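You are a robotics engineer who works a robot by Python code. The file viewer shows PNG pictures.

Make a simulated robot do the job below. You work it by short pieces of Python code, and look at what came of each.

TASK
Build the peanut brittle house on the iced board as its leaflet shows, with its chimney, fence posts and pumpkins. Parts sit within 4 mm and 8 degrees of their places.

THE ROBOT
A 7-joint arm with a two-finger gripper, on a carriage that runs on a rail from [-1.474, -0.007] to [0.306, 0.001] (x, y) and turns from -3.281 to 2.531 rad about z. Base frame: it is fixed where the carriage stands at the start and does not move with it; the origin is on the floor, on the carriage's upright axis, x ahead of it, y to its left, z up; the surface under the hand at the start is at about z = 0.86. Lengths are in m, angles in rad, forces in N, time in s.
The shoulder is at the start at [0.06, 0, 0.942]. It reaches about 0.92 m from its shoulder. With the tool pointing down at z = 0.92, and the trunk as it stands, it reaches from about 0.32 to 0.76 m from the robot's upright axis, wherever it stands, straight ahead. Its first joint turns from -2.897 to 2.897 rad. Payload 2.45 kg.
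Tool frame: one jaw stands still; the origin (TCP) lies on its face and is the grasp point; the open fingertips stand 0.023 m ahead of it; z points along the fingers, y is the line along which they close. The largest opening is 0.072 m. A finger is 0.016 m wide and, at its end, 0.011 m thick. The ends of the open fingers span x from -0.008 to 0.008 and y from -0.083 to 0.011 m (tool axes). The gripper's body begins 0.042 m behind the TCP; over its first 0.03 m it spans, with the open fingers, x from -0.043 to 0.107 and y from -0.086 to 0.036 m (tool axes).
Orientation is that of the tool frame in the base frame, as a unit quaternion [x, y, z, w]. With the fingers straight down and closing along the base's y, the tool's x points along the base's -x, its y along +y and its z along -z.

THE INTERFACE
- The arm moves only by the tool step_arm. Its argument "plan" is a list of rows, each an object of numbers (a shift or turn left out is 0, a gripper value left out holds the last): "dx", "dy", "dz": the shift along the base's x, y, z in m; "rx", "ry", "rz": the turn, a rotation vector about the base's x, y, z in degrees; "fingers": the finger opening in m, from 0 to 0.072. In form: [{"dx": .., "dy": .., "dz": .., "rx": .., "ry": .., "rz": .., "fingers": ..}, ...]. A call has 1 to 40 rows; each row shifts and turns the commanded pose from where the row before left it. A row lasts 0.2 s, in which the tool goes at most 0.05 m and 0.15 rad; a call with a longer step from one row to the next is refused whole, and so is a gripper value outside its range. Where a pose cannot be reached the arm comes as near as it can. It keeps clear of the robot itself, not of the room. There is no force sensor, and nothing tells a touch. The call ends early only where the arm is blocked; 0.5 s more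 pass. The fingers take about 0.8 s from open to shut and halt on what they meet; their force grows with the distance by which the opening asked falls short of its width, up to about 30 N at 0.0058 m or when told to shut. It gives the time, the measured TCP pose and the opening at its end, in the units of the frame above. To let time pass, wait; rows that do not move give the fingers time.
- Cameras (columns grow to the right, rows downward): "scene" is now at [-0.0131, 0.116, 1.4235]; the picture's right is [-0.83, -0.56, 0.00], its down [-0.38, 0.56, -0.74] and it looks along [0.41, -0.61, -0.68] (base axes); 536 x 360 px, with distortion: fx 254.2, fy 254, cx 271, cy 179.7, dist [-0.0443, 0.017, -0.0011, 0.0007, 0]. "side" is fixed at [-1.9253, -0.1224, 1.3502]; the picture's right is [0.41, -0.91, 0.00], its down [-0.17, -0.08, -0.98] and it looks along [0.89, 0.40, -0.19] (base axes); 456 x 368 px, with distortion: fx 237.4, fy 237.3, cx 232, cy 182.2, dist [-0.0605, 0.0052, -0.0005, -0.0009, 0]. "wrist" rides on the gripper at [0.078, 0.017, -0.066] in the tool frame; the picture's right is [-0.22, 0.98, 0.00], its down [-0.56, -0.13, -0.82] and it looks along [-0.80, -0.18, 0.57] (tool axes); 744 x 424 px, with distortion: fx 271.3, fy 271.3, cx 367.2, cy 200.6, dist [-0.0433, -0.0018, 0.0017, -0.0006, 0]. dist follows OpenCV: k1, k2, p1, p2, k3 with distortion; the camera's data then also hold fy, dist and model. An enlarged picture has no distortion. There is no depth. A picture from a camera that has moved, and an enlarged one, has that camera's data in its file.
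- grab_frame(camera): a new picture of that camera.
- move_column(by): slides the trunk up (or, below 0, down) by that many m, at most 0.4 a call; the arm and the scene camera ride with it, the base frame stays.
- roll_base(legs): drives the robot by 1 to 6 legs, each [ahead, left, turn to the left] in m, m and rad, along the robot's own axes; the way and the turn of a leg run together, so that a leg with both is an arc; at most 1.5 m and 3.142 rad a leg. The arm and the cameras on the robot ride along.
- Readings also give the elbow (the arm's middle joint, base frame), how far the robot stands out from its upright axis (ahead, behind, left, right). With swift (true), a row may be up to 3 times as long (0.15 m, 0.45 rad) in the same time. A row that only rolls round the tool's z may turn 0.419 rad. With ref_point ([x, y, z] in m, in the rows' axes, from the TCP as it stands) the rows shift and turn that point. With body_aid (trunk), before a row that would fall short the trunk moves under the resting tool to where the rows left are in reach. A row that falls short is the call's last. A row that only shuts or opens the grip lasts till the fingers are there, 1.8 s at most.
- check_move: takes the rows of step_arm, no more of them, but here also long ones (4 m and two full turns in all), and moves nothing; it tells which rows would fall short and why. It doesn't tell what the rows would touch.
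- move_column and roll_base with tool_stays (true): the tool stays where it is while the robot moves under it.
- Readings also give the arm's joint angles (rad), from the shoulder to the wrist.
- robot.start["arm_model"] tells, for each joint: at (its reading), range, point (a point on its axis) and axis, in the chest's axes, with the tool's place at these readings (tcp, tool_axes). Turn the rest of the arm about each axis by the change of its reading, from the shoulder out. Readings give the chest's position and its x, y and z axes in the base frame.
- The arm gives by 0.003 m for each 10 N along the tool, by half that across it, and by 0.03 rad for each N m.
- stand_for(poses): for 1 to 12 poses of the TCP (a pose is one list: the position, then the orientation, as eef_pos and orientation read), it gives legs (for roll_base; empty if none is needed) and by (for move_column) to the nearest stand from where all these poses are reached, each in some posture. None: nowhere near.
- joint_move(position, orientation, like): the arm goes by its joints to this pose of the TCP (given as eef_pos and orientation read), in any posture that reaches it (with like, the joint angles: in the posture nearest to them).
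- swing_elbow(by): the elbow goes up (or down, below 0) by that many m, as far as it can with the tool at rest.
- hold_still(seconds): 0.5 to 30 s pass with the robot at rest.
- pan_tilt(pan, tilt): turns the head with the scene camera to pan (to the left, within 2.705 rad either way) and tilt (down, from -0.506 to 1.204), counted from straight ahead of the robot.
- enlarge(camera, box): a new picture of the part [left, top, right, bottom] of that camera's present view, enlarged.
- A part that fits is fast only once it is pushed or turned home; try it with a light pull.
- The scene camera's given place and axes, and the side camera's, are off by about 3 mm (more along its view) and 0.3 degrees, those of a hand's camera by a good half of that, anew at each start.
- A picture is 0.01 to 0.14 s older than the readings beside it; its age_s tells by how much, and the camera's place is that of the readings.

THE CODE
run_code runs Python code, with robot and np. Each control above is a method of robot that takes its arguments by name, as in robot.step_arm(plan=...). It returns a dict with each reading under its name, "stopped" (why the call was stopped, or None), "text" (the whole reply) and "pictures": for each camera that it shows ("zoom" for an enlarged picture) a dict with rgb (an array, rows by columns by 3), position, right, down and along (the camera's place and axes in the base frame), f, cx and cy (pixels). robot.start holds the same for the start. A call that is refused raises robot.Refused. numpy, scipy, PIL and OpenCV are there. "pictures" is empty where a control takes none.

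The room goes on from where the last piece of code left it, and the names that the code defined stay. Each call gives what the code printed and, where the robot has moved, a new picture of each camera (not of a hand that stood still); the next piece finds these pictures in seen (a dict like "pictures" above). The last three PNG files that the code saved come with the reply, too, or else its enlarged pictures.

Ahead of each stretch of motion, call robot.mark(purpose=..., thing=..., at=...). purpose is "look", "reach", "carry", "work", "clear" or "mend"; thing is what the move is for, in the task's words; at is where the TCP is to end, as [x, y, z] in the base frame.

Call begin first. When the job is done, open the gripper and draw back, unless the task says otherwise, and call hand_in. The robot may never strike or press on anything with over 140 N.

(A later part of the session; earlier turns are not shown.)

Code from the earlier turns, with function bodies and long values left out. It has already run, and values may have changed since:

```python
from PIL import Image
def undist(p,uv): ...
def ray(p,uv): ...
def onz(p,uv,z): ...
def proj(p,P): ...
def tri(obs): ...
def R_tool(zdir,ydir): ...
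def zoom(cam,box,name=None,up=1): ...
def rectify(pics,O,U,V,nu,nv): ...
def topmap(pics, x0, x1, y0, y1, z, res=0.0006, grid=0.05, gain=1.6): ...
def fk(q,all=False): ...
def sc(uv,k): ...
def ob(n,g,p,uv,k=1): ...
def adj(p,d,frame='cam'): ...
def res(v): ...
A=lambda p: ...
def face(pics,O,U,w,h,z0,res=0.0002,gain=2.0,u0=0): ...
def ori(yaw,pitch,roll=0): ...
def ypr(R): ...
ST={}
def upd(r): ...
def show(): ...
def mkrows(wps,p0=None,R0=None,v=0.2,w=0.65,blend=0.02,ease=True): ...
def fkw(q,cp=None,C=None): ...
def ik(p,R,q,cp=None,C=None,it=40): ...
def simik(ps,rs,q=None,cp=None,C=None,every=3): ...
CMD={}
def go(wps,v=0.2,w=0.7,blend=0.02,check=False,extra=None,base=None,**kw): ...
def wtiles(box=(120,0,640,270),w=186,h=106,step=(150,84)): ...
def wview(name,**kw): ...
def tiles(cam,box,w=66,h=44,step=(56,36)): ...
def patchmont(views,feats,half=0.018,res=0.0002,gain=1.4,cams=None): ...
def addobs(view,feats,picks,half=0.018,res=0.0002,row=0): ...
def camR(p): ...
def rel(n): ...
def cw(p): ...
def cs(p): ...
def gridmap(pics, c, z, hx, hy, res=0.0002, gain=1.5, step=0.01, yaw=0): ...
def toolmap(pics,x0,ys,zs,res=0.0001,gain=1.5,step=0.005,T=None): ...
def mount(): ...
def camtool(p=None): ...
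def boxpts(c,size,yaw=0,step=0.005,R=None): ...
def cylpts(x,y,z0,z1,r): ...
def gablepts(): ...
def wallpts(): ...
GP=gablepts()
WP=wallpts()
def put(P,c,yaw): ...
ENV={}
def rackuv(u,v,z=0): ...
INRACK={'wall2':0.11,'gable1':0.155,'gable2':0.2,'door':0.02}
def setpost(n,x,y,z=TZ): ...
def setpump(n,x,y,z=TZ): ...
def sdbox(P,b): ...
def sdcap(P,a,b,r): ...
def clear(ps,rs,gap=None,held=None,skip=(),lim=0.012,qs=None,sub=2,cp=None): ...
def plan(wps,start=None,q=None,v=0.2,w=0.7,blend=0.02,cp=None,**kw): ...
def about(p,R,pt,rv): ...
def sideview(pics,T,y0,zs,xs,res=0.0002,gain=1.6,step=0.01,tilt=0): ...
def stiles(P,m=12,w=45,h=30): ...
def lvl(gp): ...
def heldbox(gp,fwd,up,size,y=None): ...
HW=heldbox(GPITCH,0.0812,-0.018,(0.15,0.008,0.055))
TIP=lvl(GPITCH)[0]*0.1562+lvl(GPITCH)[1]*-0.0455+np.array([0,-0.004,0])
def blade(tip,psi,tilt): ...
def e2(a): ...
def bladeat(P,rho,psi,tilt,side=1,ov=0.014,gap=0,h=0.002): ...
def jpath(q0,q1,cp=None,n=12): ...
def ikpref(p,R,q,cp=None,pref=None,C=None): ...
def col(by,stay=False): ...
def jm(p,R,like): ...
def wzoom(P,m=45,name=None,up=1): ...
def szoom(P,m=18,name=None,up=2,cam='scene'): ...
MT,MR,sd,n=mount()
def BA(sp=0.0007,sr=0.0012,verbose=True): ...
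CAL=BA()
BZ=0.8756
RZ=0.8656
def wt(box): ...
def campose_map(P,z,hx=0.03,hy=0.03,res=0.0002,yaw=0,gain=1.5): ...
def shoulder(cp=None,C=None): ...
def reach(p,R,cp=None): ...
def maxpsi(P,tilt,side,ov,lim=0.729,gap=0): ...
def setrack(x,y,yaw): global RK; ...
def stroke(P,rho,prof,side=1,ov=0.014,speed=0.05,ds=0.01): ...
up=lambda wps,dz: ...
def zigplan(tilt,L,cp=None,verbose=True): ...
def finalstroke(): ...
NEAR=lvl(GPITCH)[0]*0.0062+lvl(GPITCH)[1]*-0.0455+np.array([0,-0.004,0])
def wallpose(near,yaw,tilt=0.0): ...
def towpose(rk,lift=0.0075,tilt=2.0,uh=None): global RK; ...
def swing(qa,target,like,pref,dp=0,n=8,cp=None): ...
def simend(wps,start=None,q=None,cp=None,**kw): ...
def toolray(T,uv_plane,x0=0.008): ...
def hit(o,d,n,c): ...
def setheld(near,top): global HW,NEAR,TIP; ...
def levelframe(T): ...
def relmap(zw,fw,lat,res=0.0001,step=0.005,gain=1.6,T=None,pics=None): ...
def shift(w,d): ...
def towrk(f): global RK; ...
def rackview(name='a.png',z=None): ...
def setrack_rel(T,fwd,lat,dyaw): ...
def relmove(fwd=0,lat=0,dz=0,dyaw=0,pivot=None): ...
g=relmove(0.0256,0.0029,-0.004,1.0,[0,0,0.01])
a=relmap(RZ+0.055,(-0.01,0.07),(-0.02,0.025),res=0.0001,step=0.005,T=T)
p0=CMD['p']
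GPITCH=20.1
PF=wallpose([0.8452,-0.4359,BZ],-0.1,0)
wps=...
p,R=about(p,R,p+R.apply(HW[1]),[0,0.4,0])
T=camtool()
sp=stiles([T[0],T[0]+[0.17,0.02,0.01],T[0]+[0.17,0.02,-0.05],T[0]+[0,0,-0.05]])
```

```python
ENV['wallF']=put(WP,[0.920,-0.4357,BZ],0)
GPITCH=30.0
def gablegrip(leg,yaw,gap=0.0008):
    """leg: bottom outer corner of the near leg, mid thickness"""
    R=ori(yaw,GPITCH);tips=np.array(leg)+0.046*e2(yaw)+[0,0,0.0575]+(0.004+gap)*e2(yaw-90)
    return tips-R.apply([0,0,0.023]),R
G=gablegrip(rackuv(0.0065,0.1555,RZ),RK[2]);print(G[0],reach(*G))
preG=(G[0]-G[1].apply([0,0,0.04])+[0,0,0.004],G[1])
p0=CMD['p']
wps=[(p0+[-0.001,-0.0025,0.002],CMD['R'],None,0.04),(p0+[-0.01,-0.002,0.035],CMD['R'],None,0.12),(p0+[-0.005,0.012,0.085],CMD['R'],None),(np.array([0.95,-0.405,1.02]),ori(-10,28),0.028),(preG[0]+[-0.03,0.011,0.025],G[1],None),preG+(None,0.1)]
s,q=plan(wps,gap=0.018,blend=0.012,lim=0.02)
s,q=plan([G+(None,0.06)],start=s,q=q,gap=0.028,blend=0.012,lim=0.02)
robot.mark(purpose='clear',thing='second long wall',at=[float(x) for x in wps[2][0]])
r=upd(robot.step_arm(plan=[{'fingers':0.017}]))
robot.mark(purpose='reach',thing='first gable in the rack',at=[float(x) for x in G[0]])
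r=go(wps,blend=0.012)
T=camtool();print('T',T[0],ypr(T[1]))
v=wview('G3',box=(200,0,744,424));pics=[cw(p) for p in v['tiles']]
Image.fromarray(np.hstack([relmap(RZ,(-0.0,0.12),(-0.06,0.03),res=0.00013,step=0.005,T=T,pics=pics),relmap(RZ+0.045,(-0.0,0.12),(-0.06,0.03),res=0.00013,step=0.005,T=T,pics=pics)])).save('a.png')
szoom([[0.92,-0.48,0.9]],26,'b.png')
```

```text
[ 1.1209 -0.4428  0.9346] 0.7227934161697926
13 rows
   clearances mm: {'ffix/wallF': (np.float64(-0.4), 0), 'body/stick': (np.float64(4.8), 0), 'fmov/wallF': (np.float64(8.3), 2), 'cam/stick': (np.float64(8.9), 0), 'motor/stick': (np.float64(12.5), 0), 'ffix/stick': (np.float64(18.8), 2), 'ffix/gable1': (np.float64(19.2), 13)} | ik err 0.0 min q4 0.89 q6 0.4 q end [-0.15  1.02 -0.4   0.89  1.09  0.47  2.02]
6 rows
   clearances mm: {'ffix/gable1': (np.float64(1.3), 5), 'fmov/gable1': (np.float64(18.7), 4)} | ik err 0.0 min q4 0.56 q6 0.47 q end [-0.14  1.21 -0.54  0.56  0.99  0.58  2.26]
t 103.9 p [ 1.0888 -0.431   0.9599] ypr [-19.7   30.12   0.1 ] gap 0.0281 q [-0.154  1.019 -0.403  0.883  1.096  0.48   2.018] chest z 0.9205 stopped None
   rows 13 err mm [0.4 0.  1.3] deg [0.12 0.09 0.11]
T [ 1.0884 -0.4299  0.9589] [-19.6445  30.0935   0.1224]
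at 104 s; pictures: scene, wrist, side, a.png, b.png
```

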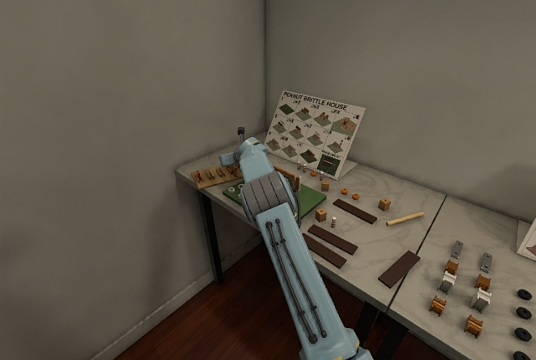

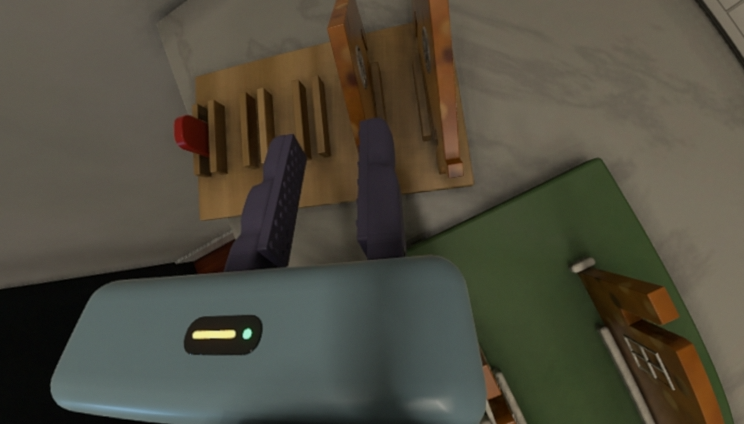

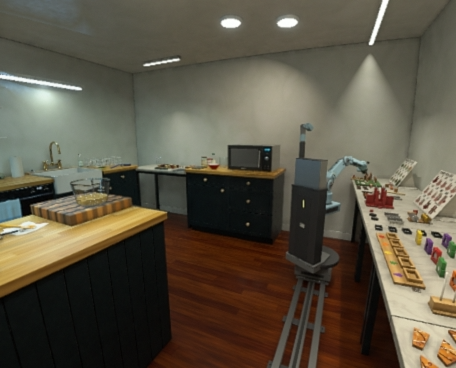

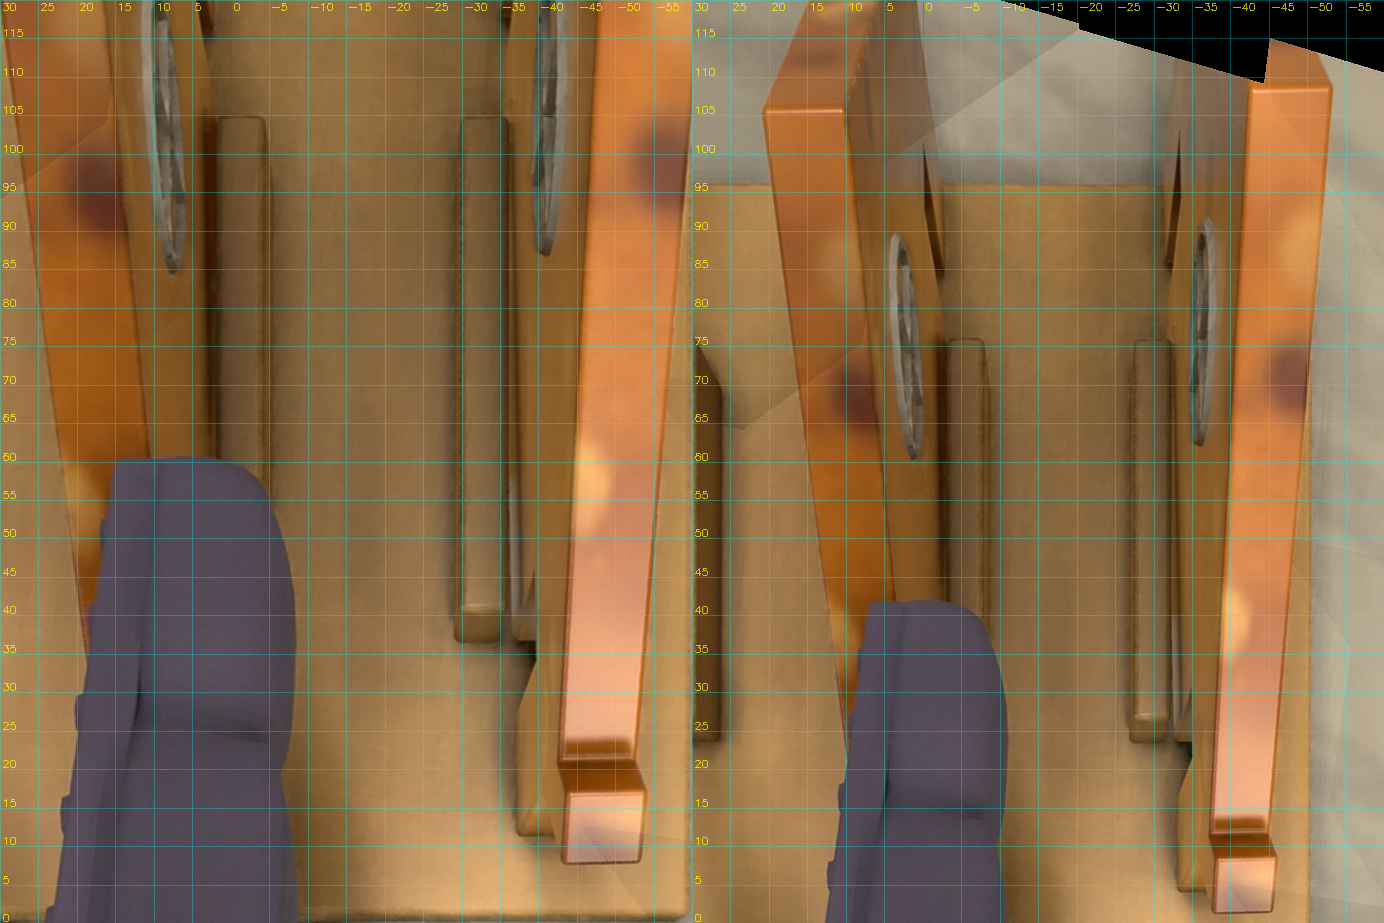

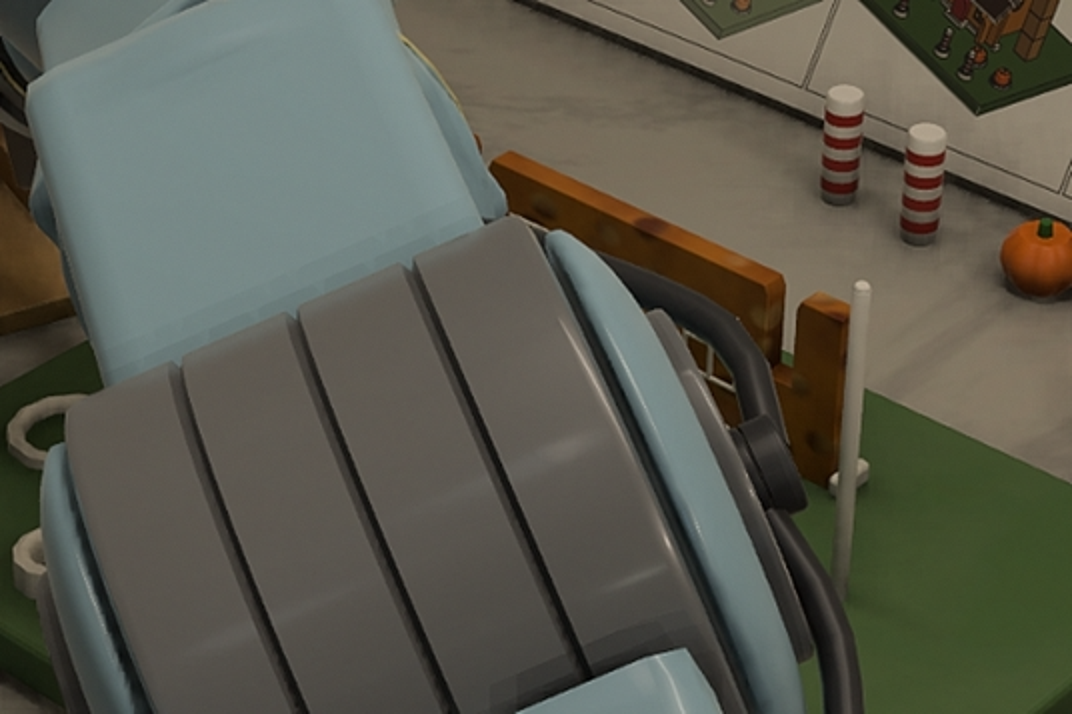

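```python
def campos(T): return T[0]+T[1].apply(MT+MR.apply(CAL['dW'][:3]))
def rel2w(T,fwd,lat,zw,znew=None):
    y=ypr(T[1])[0];P=T[0]+e2(y)*fwd+e2(y+90)*lat;P[2]=zw
    if znew is None: return P
    o=campos(T);return o+(P-o)*(znew-o[2])/(zw-o[2])
def w2rel(T,P):
    y=ypr(T[1])[0];d=np.array(P)-T[0];return np.array([d@e2(y),d@e2(y+90),d[2]])
for h in (0.086,0.087,0.088):
    print(h,[(w2rel(T,rel2w(T,f,l,RZ+0.045,RZ+h))[:2]*1000).round(1) for f,l in ((0.1057,0.0103),(0.1057,0.0206),(0.1086,-0.0426),(0.1086,-0.0532))])
print([(w2rel(T,rel2w(T,f,l,RZ+0.045,RZ+0.047))[:2]*1000).round(1) for f,l in ((0.0013,-0.0378),(0.0013,-0.0456))],[(w2rel(T,rel2w(T,f,l,RZ+0.045,RZ+0.0455))[:2]*1000).round(1) for f,l in ((0.012,-0.0372),(0.012,-0.045))])
Image.fromarray(np.vstack([sideview(pics,T,-0.0030,(-0.01,0.15),(-0.10,0.01),tilt=30.1,gain=2.2),sideview(pics,T,0.0372,(-0.01,0.15),(-0.10,0.01),tilt=30.1,gain=2.2)])).save('a.png')
Image.fromarray(relmap(RZ+0.012,(-0.01,0.14),(-0.06,0.17),res=0.0002,step=0.01,T=T,pics=[cw(p) for p in wtiles((130,0,520,260))])).save('b.png')
```

```text
0.086 [array([71.2,  2.1]), array([71.2,  9.6]), array([ 73.3, -36.3]), array([ 73.3, -44. ])]
0.087 [array([70.4,  1.9]), array([70.4,  9.3]), array([ 72.4, -36.1]), array([ 72.4, -43.8])]
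0.088 [array([69.5,  1.7]), array([69.5,  9. ]), array([ 71.6, -36. ]), array([ 71.6, -43.5])]
[array([  1. , -37.6]), array([  1. , -45.3])] [array([ 11.9, -37.1]), array([ 11.9, -44.9])]
at 104 s; pictures: a.png, b.png
```

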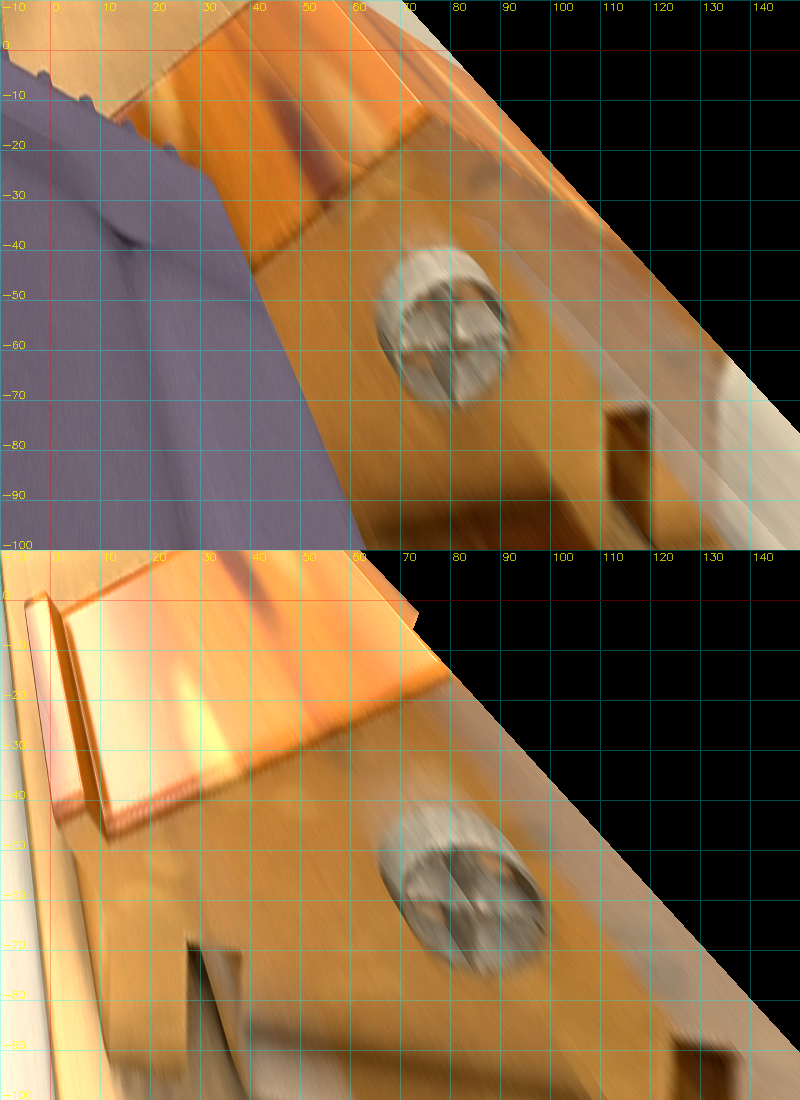

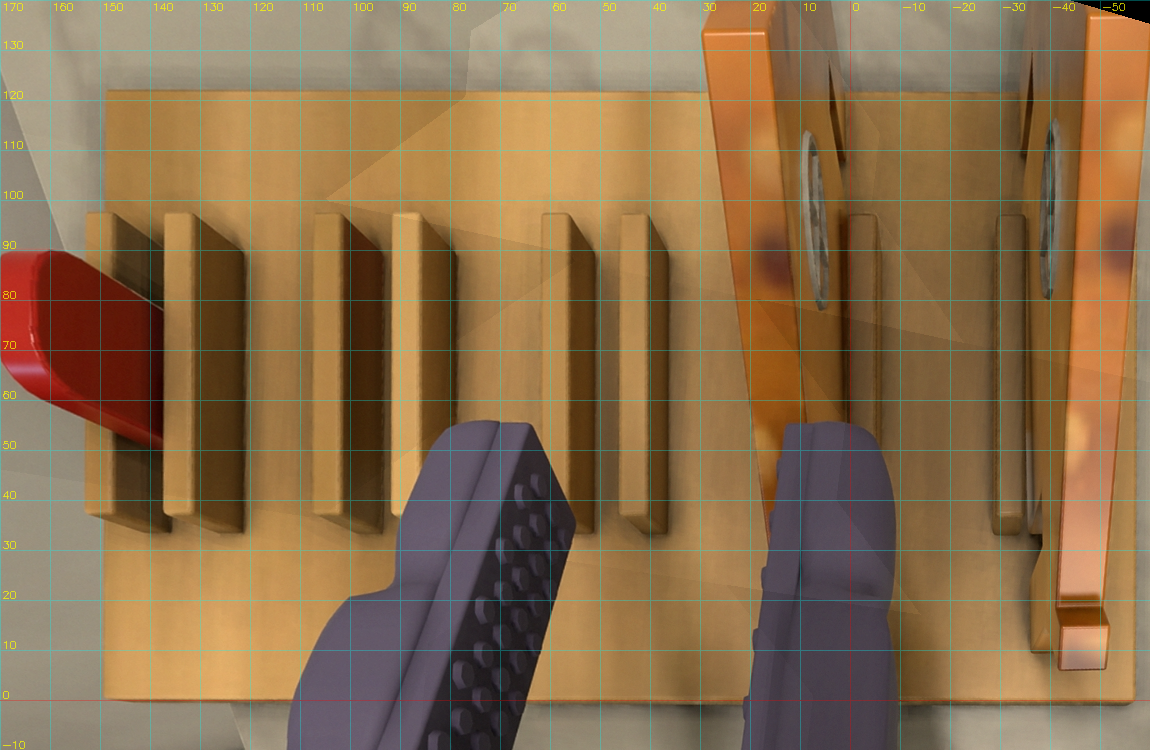

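```python
G2leg=rel2w(T,0.0116,-0.0410,RZ);G2yaw=ypr(T[1])[0]+1.0
setrack_rel(T,0.0012,0.1585,-0.1)
g=relmove(0.0356,0.0008,-0.0244,0.2)
r=go([g+(None,0.06)],blend=0.008,extra=[{'fingers':0.0}])
T=camtool();print('T',T[0],ypr(T[1]))
pics=wt((260,0,520,200))
Image.fromarray(np.hstack([relmap(RZ+0.0875,(-0.03,0.06),(-0.025,0.025),res=0.0001,T=T,pics=pics),relmap(RZ+0.047,(-0.04,0.05),(-0.025,0.025),res=0.0001,T=T,pics=pics)])).save('a.png')
```

```text
rack [  1.1428  -0.281  -19.7445] rk3 [ 1.0685 -0.4881]
t 105.9 p [ 1.1218 -0.4412  0.9356] ypr [-19.7   30.12   0.1 ] gap 0.008 q [-0.138  1.216 -0.553  0.546  0.979  0.597  2.271] chest z 0.9205 stopped None
   rows 6 err mm [-0.3  1.2  1.4] deg [ 0.12  0.09 -0.09]
T [ 1.1221 -0.442   0.9354] [-19.5977  30.1557   0.2413]
at 106 s; pictures: scene, wrist, side, a.png
```

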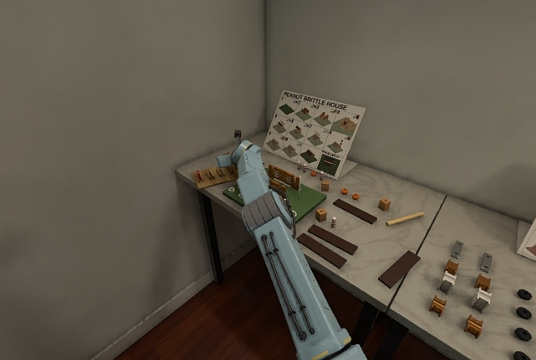

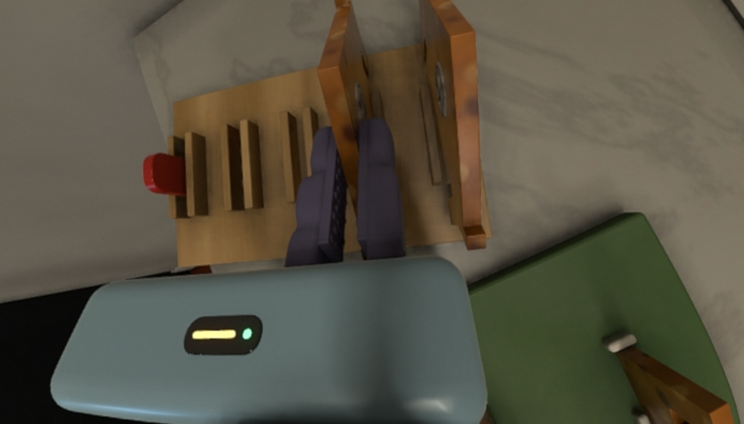

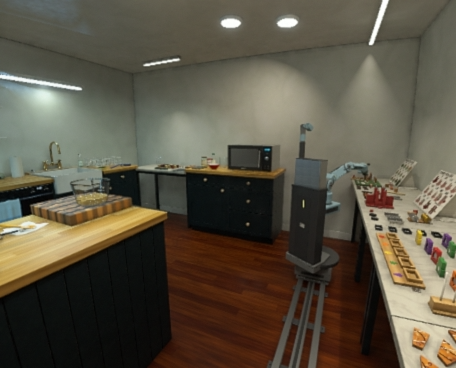

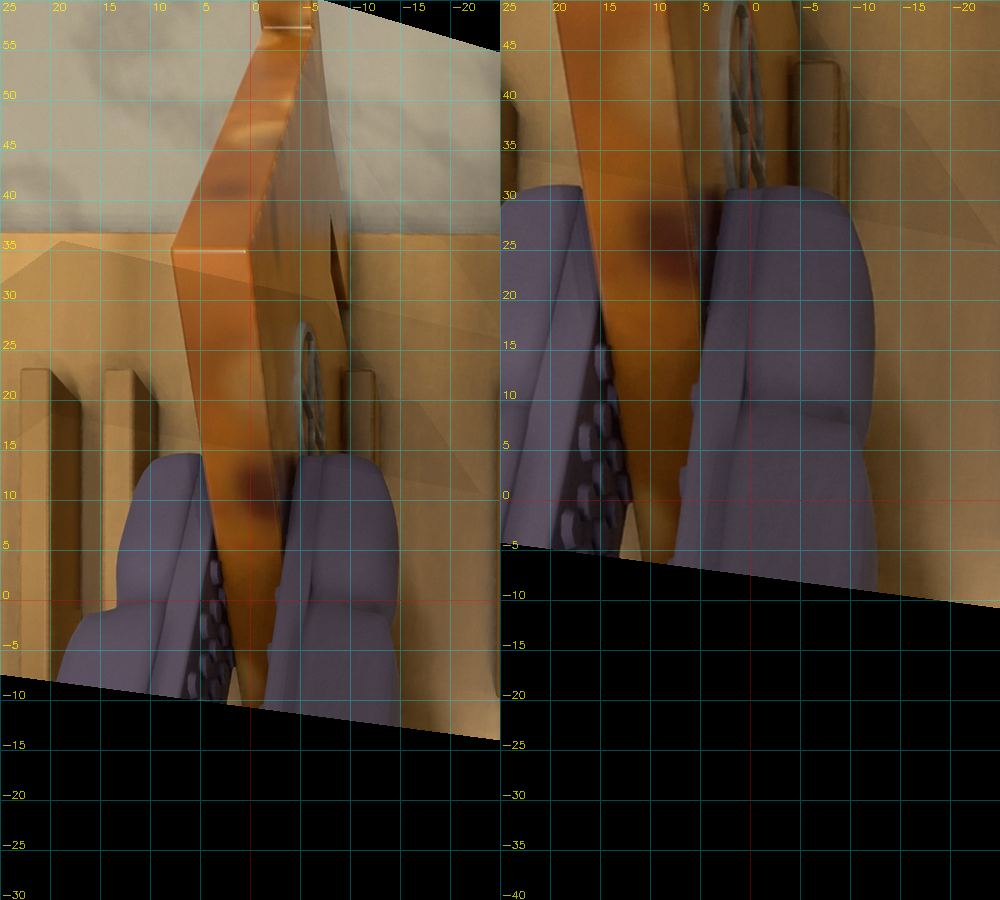

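```python
def measure_gable(T,apex_f,peg_f,zplane,lat=0.004,plat=-0.0035):
    for h in (-0.001,0,0.001):
        a=w2rel(T,rel2w(T,apex_f,lat,zplane,zplane+h));b=w2rel(T,rel2w(T,peg_f,plat,zplane,zplane+h-0.042));print(h,(a*1000).round(1),(b*1000).round(1),round((b[0]-a[0])*1000,1))
measure_gable(T,0.0349,0.0573,RZ+0.0875)
def setgable(fwd,up):
    global HG,GBOT
    f,u=lvl(GPITCH);GBOT=f*fwd+u*(up-0.0875)+[0,-0.004,0];HG=heldbox(GPITCH,fwd,up-0.0875+0.026,(0.128,0.008,0.052))
def gablepose(c,yaw):
    R=ori(yaw,GPITCH);return np.array(c)-R.apply(GBOT),R
GPITCH=30.15;setgable(0.0349,0.0177)
del INRACK['gable1'];del ENV['gable1']
PG=gablepose([0.8653,-0.4759,BZ],-90.1);print(PG[0])
p0=CMD['p'];R0=CMD['R']
lift=[(p0+[0,0,0.022],R0,None,0.06),(p0+[-0.03,0.012,0.07],R0,None)]
s,q2=plan(lift,held=HG,blend=0.012,lim=0.015)
tgt=(PG[0]+[0.012,0,0.085],ori(-86,30))
for pref in (0,-0.3):
  for dp in (-3,0,3):
    w_=lift+swing(q2,tgt,[0,0.7,0,1.6,1.7,-1.0,2.2],pref,dp)+[(PG[0]+[0,0,0.072],PG[1],None,0.1),(PG[0]+[0,0,0.058],PG[1],None,0.06)]
    qs=simend(w_,blend=0.012,w=0.65);print(pref,dp,qs[-1].round(2),'max|q3|',np.abs(qs[:,2]).max().round(2),'max q7',qs[:,6].max().round(2))
```

```text
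-0.001 [35.6  4.3 16.7] [ 97.1   4.9 -25.3] 61.6
0 [34.9  4.  17.7] [ 96.2   4.7 -24.3] 61.3
0.001 [34.2  3.7 18.7] [ 95.3   4.5 -23.3] 61.0
[ 0.8614 -0.441   0.9454]
6 rows
   clearances mm: {'held/rack': (np.float64(-1.3), 0), 'held/table': (np.float64(5.6), 0)} | ik err 0.0 min q4 0.52 q6 0.59 q end [-0.18  1.02 -0.53  0.77  0.98  0.61  2.17]
0 -3 [-0.06  0.63  0.02  1.48  2.16 -1.12  2.19] max|q3| 0.58 max q7 2.3
0 0 [-0.3   0.65 -0.36  1.48  2.32 -0.92  2.04] max|q3| 0.58 max q7 2.3
0 3 [-0.64  1.6  -2.12  1.48  1.08  1.28  3.  ] max|q3| 2.12 max q7 3.0
-0.3 -3 [-0.05  0.63  0.04  1.48  2.15 -1.12  2.19] max|q3| 0.58 max q7 2.3
-0.3 0 [-0.64  1.6  -2.12  1.48  1.08  1.28  3.  ] max|q3| 2.12 max q7 3.0
-0.3 3 [-0.64  1.6  -2.12  1.48  1.08  1.28  3.  ] max|q3| 2.12 max q7 3.0
at 106 s; pictures: none, as the robot has not moved
```

```python
w_=lift+swing(q2,tgt,[0,0.7,0,1.6,1.7,-1.0,2.2],0,-3.5)+[(PG[0]+[0,0,0.072],PG[1],None,0.1),(PG[0]+[0,0,0.058],PG[1],None,0.06)]
plan(w_,held=HG,blend=0.012,w=0.65,lim=0.02)
robot.mark(purpose='carry',thing='first gable, to the notches by the chimney stick',at=[float(x) for x in PG[0]])
r=go(w_,blend=0.012,w=0.65)
T=camtool();print('T',T[0],ypr(T[1]),'bottom',T[0]+T[1].apply(GBOT))
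v=wview('P1',box=(130,0,600,270));pics=[cw(p) for p in v['tiles']]
Image.fromarray(relmap(BZ+0.055,(-0.03,0.11),(-0.04,0.15),res=0.00013,step=0.01,T=T,pics=pics)).save('a.png')
Image.fromarray(relmap(T[0][2]+0.0177,(-0.01,0.07),(-0.025,0.025),res=0.0001,T=T,pics=pics)).save('b.png')
szoom([[0.865,-0.476,0.94]],14,'c.png',cam='side')
```

```text
19 rows
   clearances mm: {'held/rack': (np.float64(-1.3), 0), 'held/wallF': (np.float64(4.4), 19), 'held/wallB': (np.float64(4.5), 19), 'held/table': (np.float64(5.6), 0), 'held/gable2': (np.float64(18.4), 6), 'motor/gable2': (np.float64(19.0), 0)} | ik err 0.0 min q4 0.52 q6 -1.17 q end [ 0.    0.63  0.12  1.48  2.13 -1.17  2.22]
t 110.4 p [ 0.8607 -0.4403  1.0056] ypr [-90.22  30.02   0.06] gap 0.008 q [-0.475  0.71  -0.668  1.482  2.517 -0.768  1.861] chest z 0.9205 stopped None
   rows 19 err mm [-0.7  0.7  2.2] deg [-0.13 -0.05 -0.15]
T [ 0.861  -0.4409  1.0038] [-89.994   30.0899   0.1491] bottom [ 0.8651 -0.4759  0.9341]
at 110 s; pictures: scene, wrist, side, a.png, b.png, c.png
```

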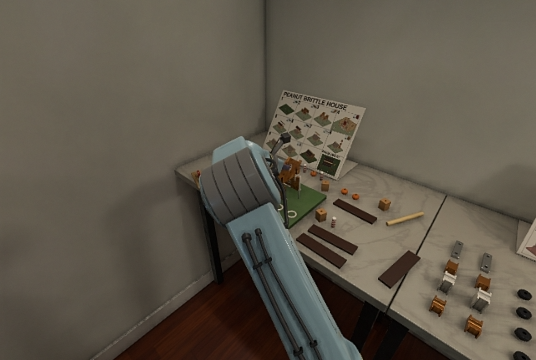

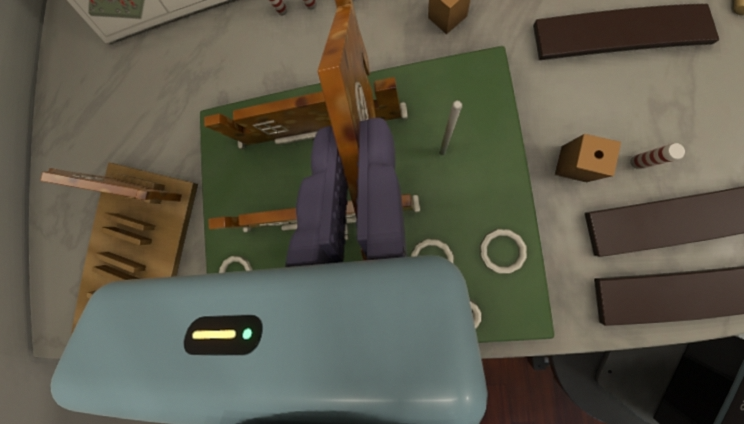

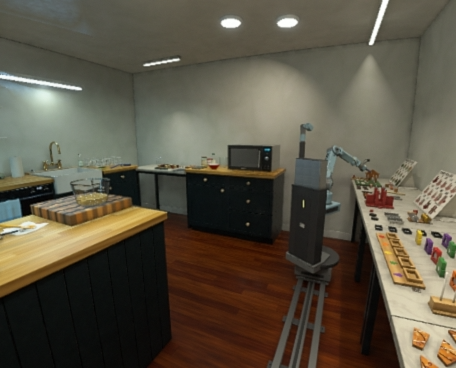

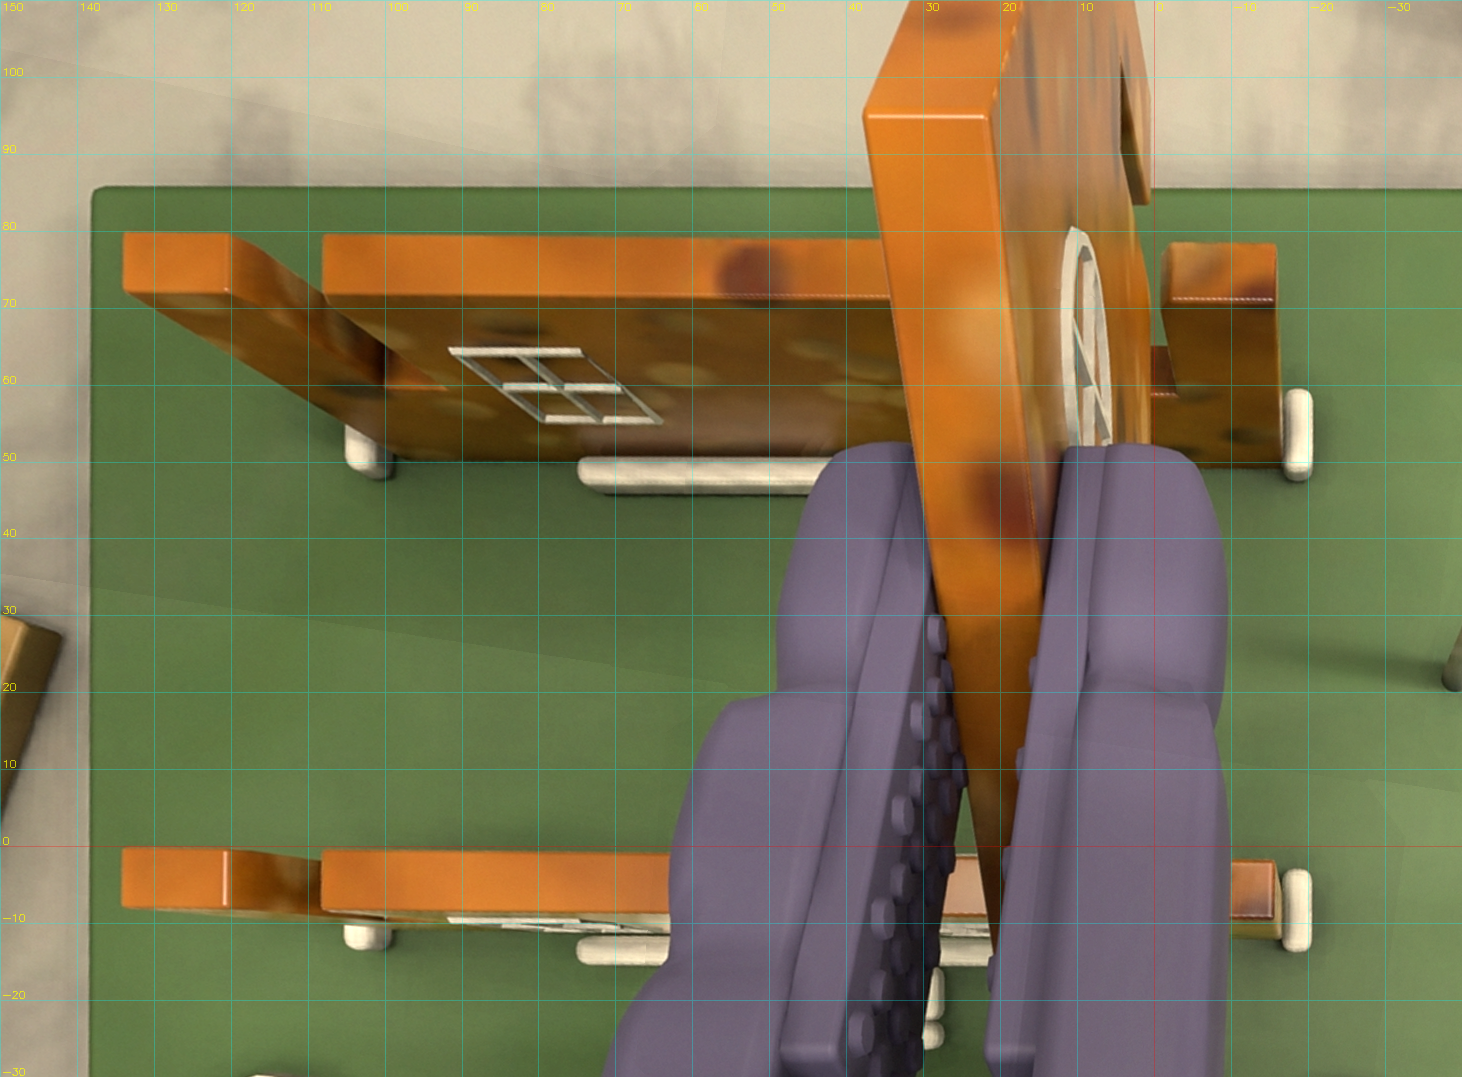

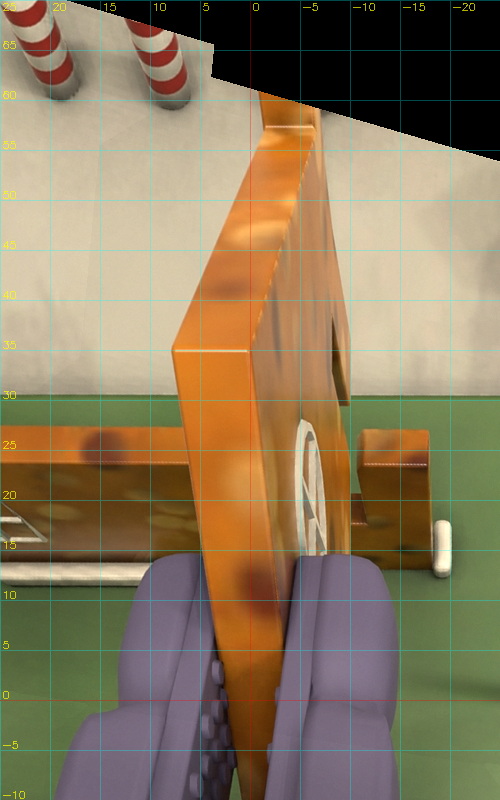

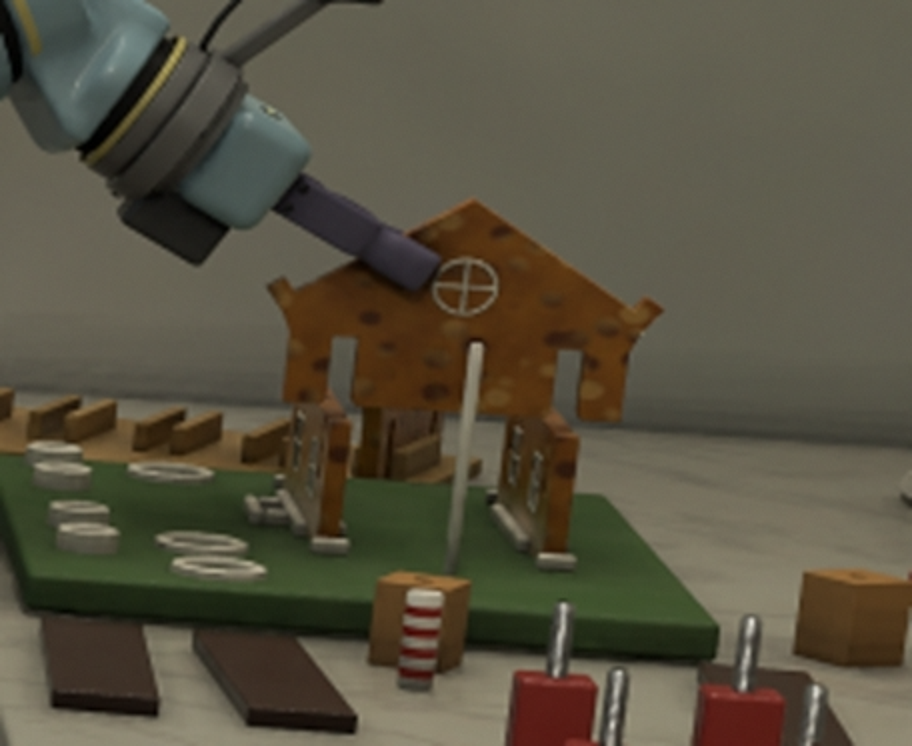

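```python
p,R=relmove(-0.0001,0.0002,0,-0.4,GBOT)
r=go([(p+[0,0,-0.003],R,None,0.05),(p+[0,0,-0.026],R,None,0.06),(p+[0,0,-0.038],R,None,0.025)],blend=0.006)
T=camtool();print('T',T[0],ypr(T[1]),'bottom',T[0]+T[1].apply(GBOT))
pics=wt((130,0,520,270))
Image.fromarray(relmap(BZ+0.055,(-0.03,0.11),(-0.04,0.15),res=0.0002,step=0.01,T=T,pics=pics)).save('a.png')
Image.fromarray(relmap(T[0][2]+0.0177,(-0.01,0.07),(-0.025,0.025),res=0.0001,T=T,pics=pics)).save('b.png')
szoom([[0.865,-0.476,0.92]],14,'c.png',cam='side')
```

```text
t 112.0 p [ 0.8613 -0.4404  0.9677] ypr [-90.44  30.13   0.12] gap 0.008 q [-0.49   0.773 -0.693  1.52   2.478 -0.705  1.934] chest z 0.9205 stopped None
   rows 6 err mm [-0.5  0.5  2.3] deg [-0.02 -0.1  -0.  ]
T [ 0.8618 -0.4399  0.9653] [-90.5047  30.1738   0.1396] bottom [ 0.8656 -0.4748  0.8955]
at 112 s; pictures: scene, wrist, side, a.png, b.png, c.png
```

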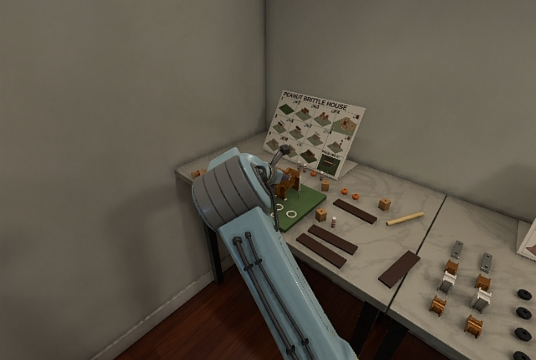

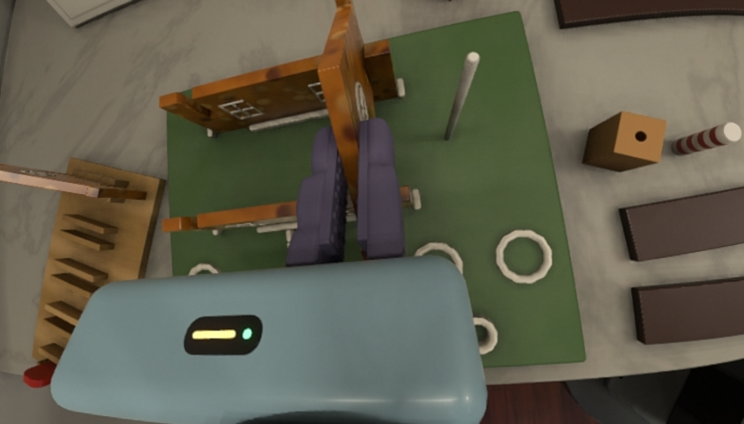

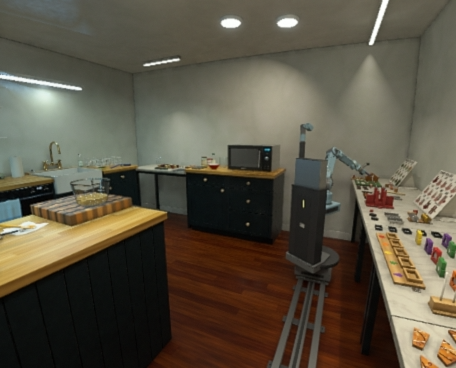

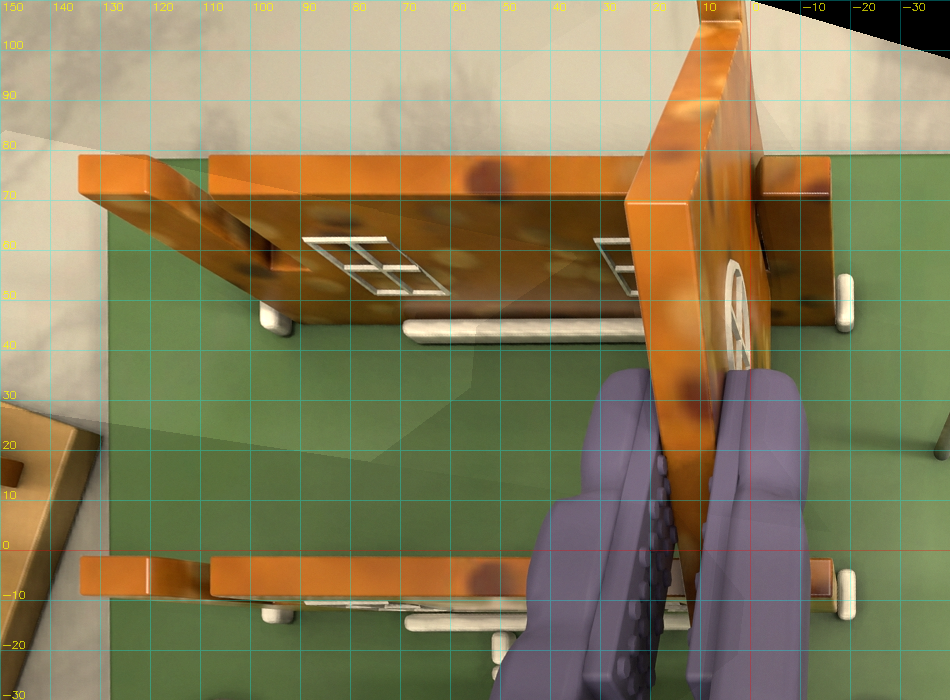

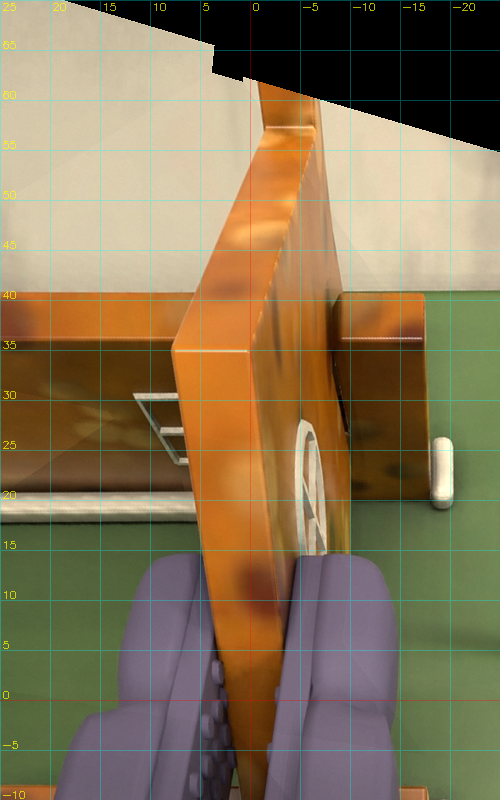

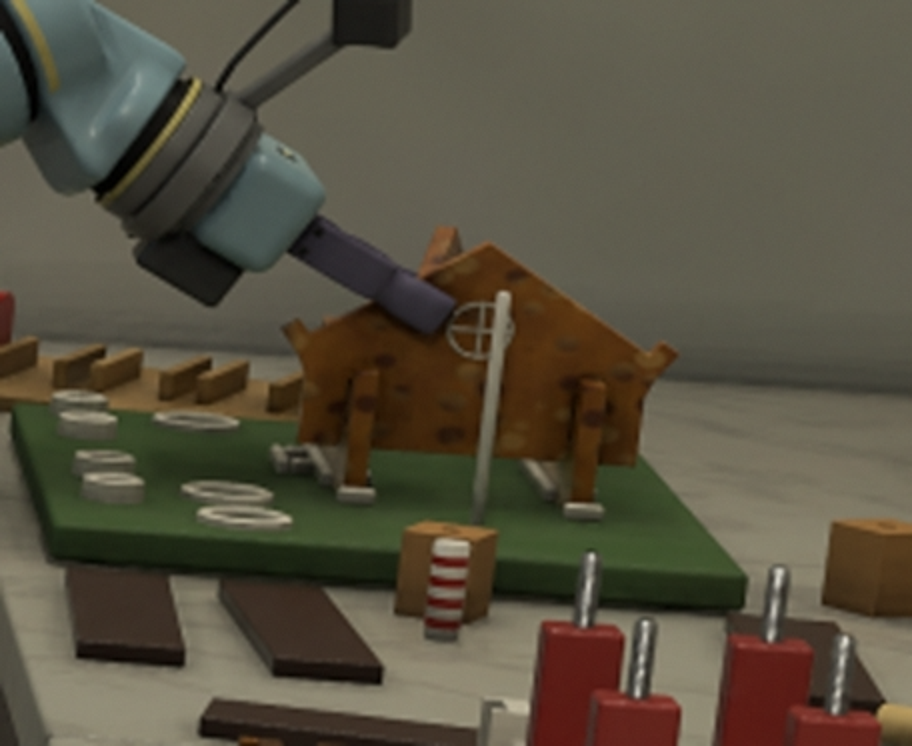

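```python
r=go([(CMD['p']+[0,0,-0.0203],CMD['R'],None,0.035)],blend=0.006)
T=camtool();print('T',T[0],ypr(T[1]),'bottom',T[0]+T[1].apply(GBOT))
pics=wt((260,0,520,200))
Image.fromarray(relmap(T[0][2]+0.0177,(-0.01,0.07),(-0.025,0.025),res=0.0001,T=T,pics=pics)).save('b.png')
szoom([[0.865,-0.476,0.91]],12,'c.png',cam='side')
ENV['gableN']=put(GP,[0.8653,-0.4759,BZ],90)
GPITCH=30.0;G=gablegrip(G2leg,G2yaw);cp4=ST['cp']+[0,0,0.075];print(G[0],reach(*G,cp=cp4))
preG=(G[0]-G[1].apply([0,0,0.04])+[0,0,0.004],G[1])
p0=CMD['p'];R0=CMD['R']
out=[(p0+[-0.0025,0.001,0.001],R0,None,0.04),(p0+[-0.003,0.02,0.02],R0,None,0.1)]
s,q2=plan(out,gap=0.02,blend=0.01,lim=0.012)
st=(s[0]+[0,0,0.075],s[1]);tgt=(preG[0]+[-0.035,0.012,0.03],G[1])
for pref in (0,-0.3):
  for dp in (-6,-3,0,3):
    w_=swing(q2,tgt,[-0.1,1,-0.2,0.9,1.3,0.4,1.6],pref,dp,cp=cp4)+[preG+(None,0.1),G+(None,0.06)]
    qs=simend(w_,start=st,q=q2,cp=cp4,blend=0.012,w=0.65);print(pref,dp,qs[-1].round(2),'max|q3|',np.abs(qs[:,2]).max().round(2),'q5',qs[:,4].min().round(2),qs[:,4].max().round(2),'max q7',qs[:,6].max().round(2))
```

```text
t 113.1 p [ 0.8602 -0.4401  0.9462] ypr [-90.44  30.13   0.12] gap 0.008 q [-0.499  0.806 -0.709  1.543  2.454 -0.665  1.974] chest z 0.9205 stopped None
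   rows 4 err mm [-1.6  0.8  1.1] deg [-0.02 -0.1  -0.  ]
T [ 0.8604 -0.4396  0.9456] [-90.5314  30.1822   0.1213] bottom [ 0.8642 -0.4745  0.8758]
[ 1.1087 -0.4853  0.9346] 0.728665718844225
4 rows
   clearances mm: {'ffix/gableN': (np.float64(-0.5), 0), 'ffix/wallF': (np.float64(5.1), 0), 'fmov/wallF': (np.float64(5.2), 0), 'fmov/gableN': (np.float64(9.6), 2)} | ik err 0.0 min q4 1.54 q6 -0.71 q end [-0.54  0.75 -0.71  1.57  2.47 -0.71  1.97]
0 -6 [-0.13  1.44 -1.1   0.46  1.64  0.75  2.05] max|q3| 1.12 q5 1.64 2.47 max q7 2.05
0 -3 [-0.09  1.39 -0.82  0.46  1.41  0.66  2.06] max|q3| 0.82 q5 1.41 2.47 max q7 2.06
0 0 [ 0.24  1.46  1.22  0.46  2.13 -0.55  0.08] max|q3| 1.22 q5 1.76 2.47 max q7 1.97
0 3 [ 0.24  1.44  1.15  0.46  2.21 -0.53  0.05] max|q3| 1.15 q5 2.04 2.47 max q7 1.97
-0.3 -6 [-0.13  1.45 -1.15  0.46  1.68  0.76  2.05] max|q3| 1.18 q5 1.68 2.47 max q7 2.05
-0.3 -3 [-0.1   1.4  -0.9   0.46  1.48  0.69  2.05] max|q3| 0.9 q5 1.48 2.47 max q7 2.05
-0.3 0 [-0.04  1.35 -0.48  0.46  1.08  0.57  2.11] max|q3| 0.71 q5 1.08 2.47 max q7 2.11
-0.3 3 [ 0.24  1.45  1.17  0.46  2.19 -0.54  0.06] max|q3| 1.17 q5 1.99 2.47 max q7 1.97
at 113 s; pictures: scene, wrist, side, b.png, c.png
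```

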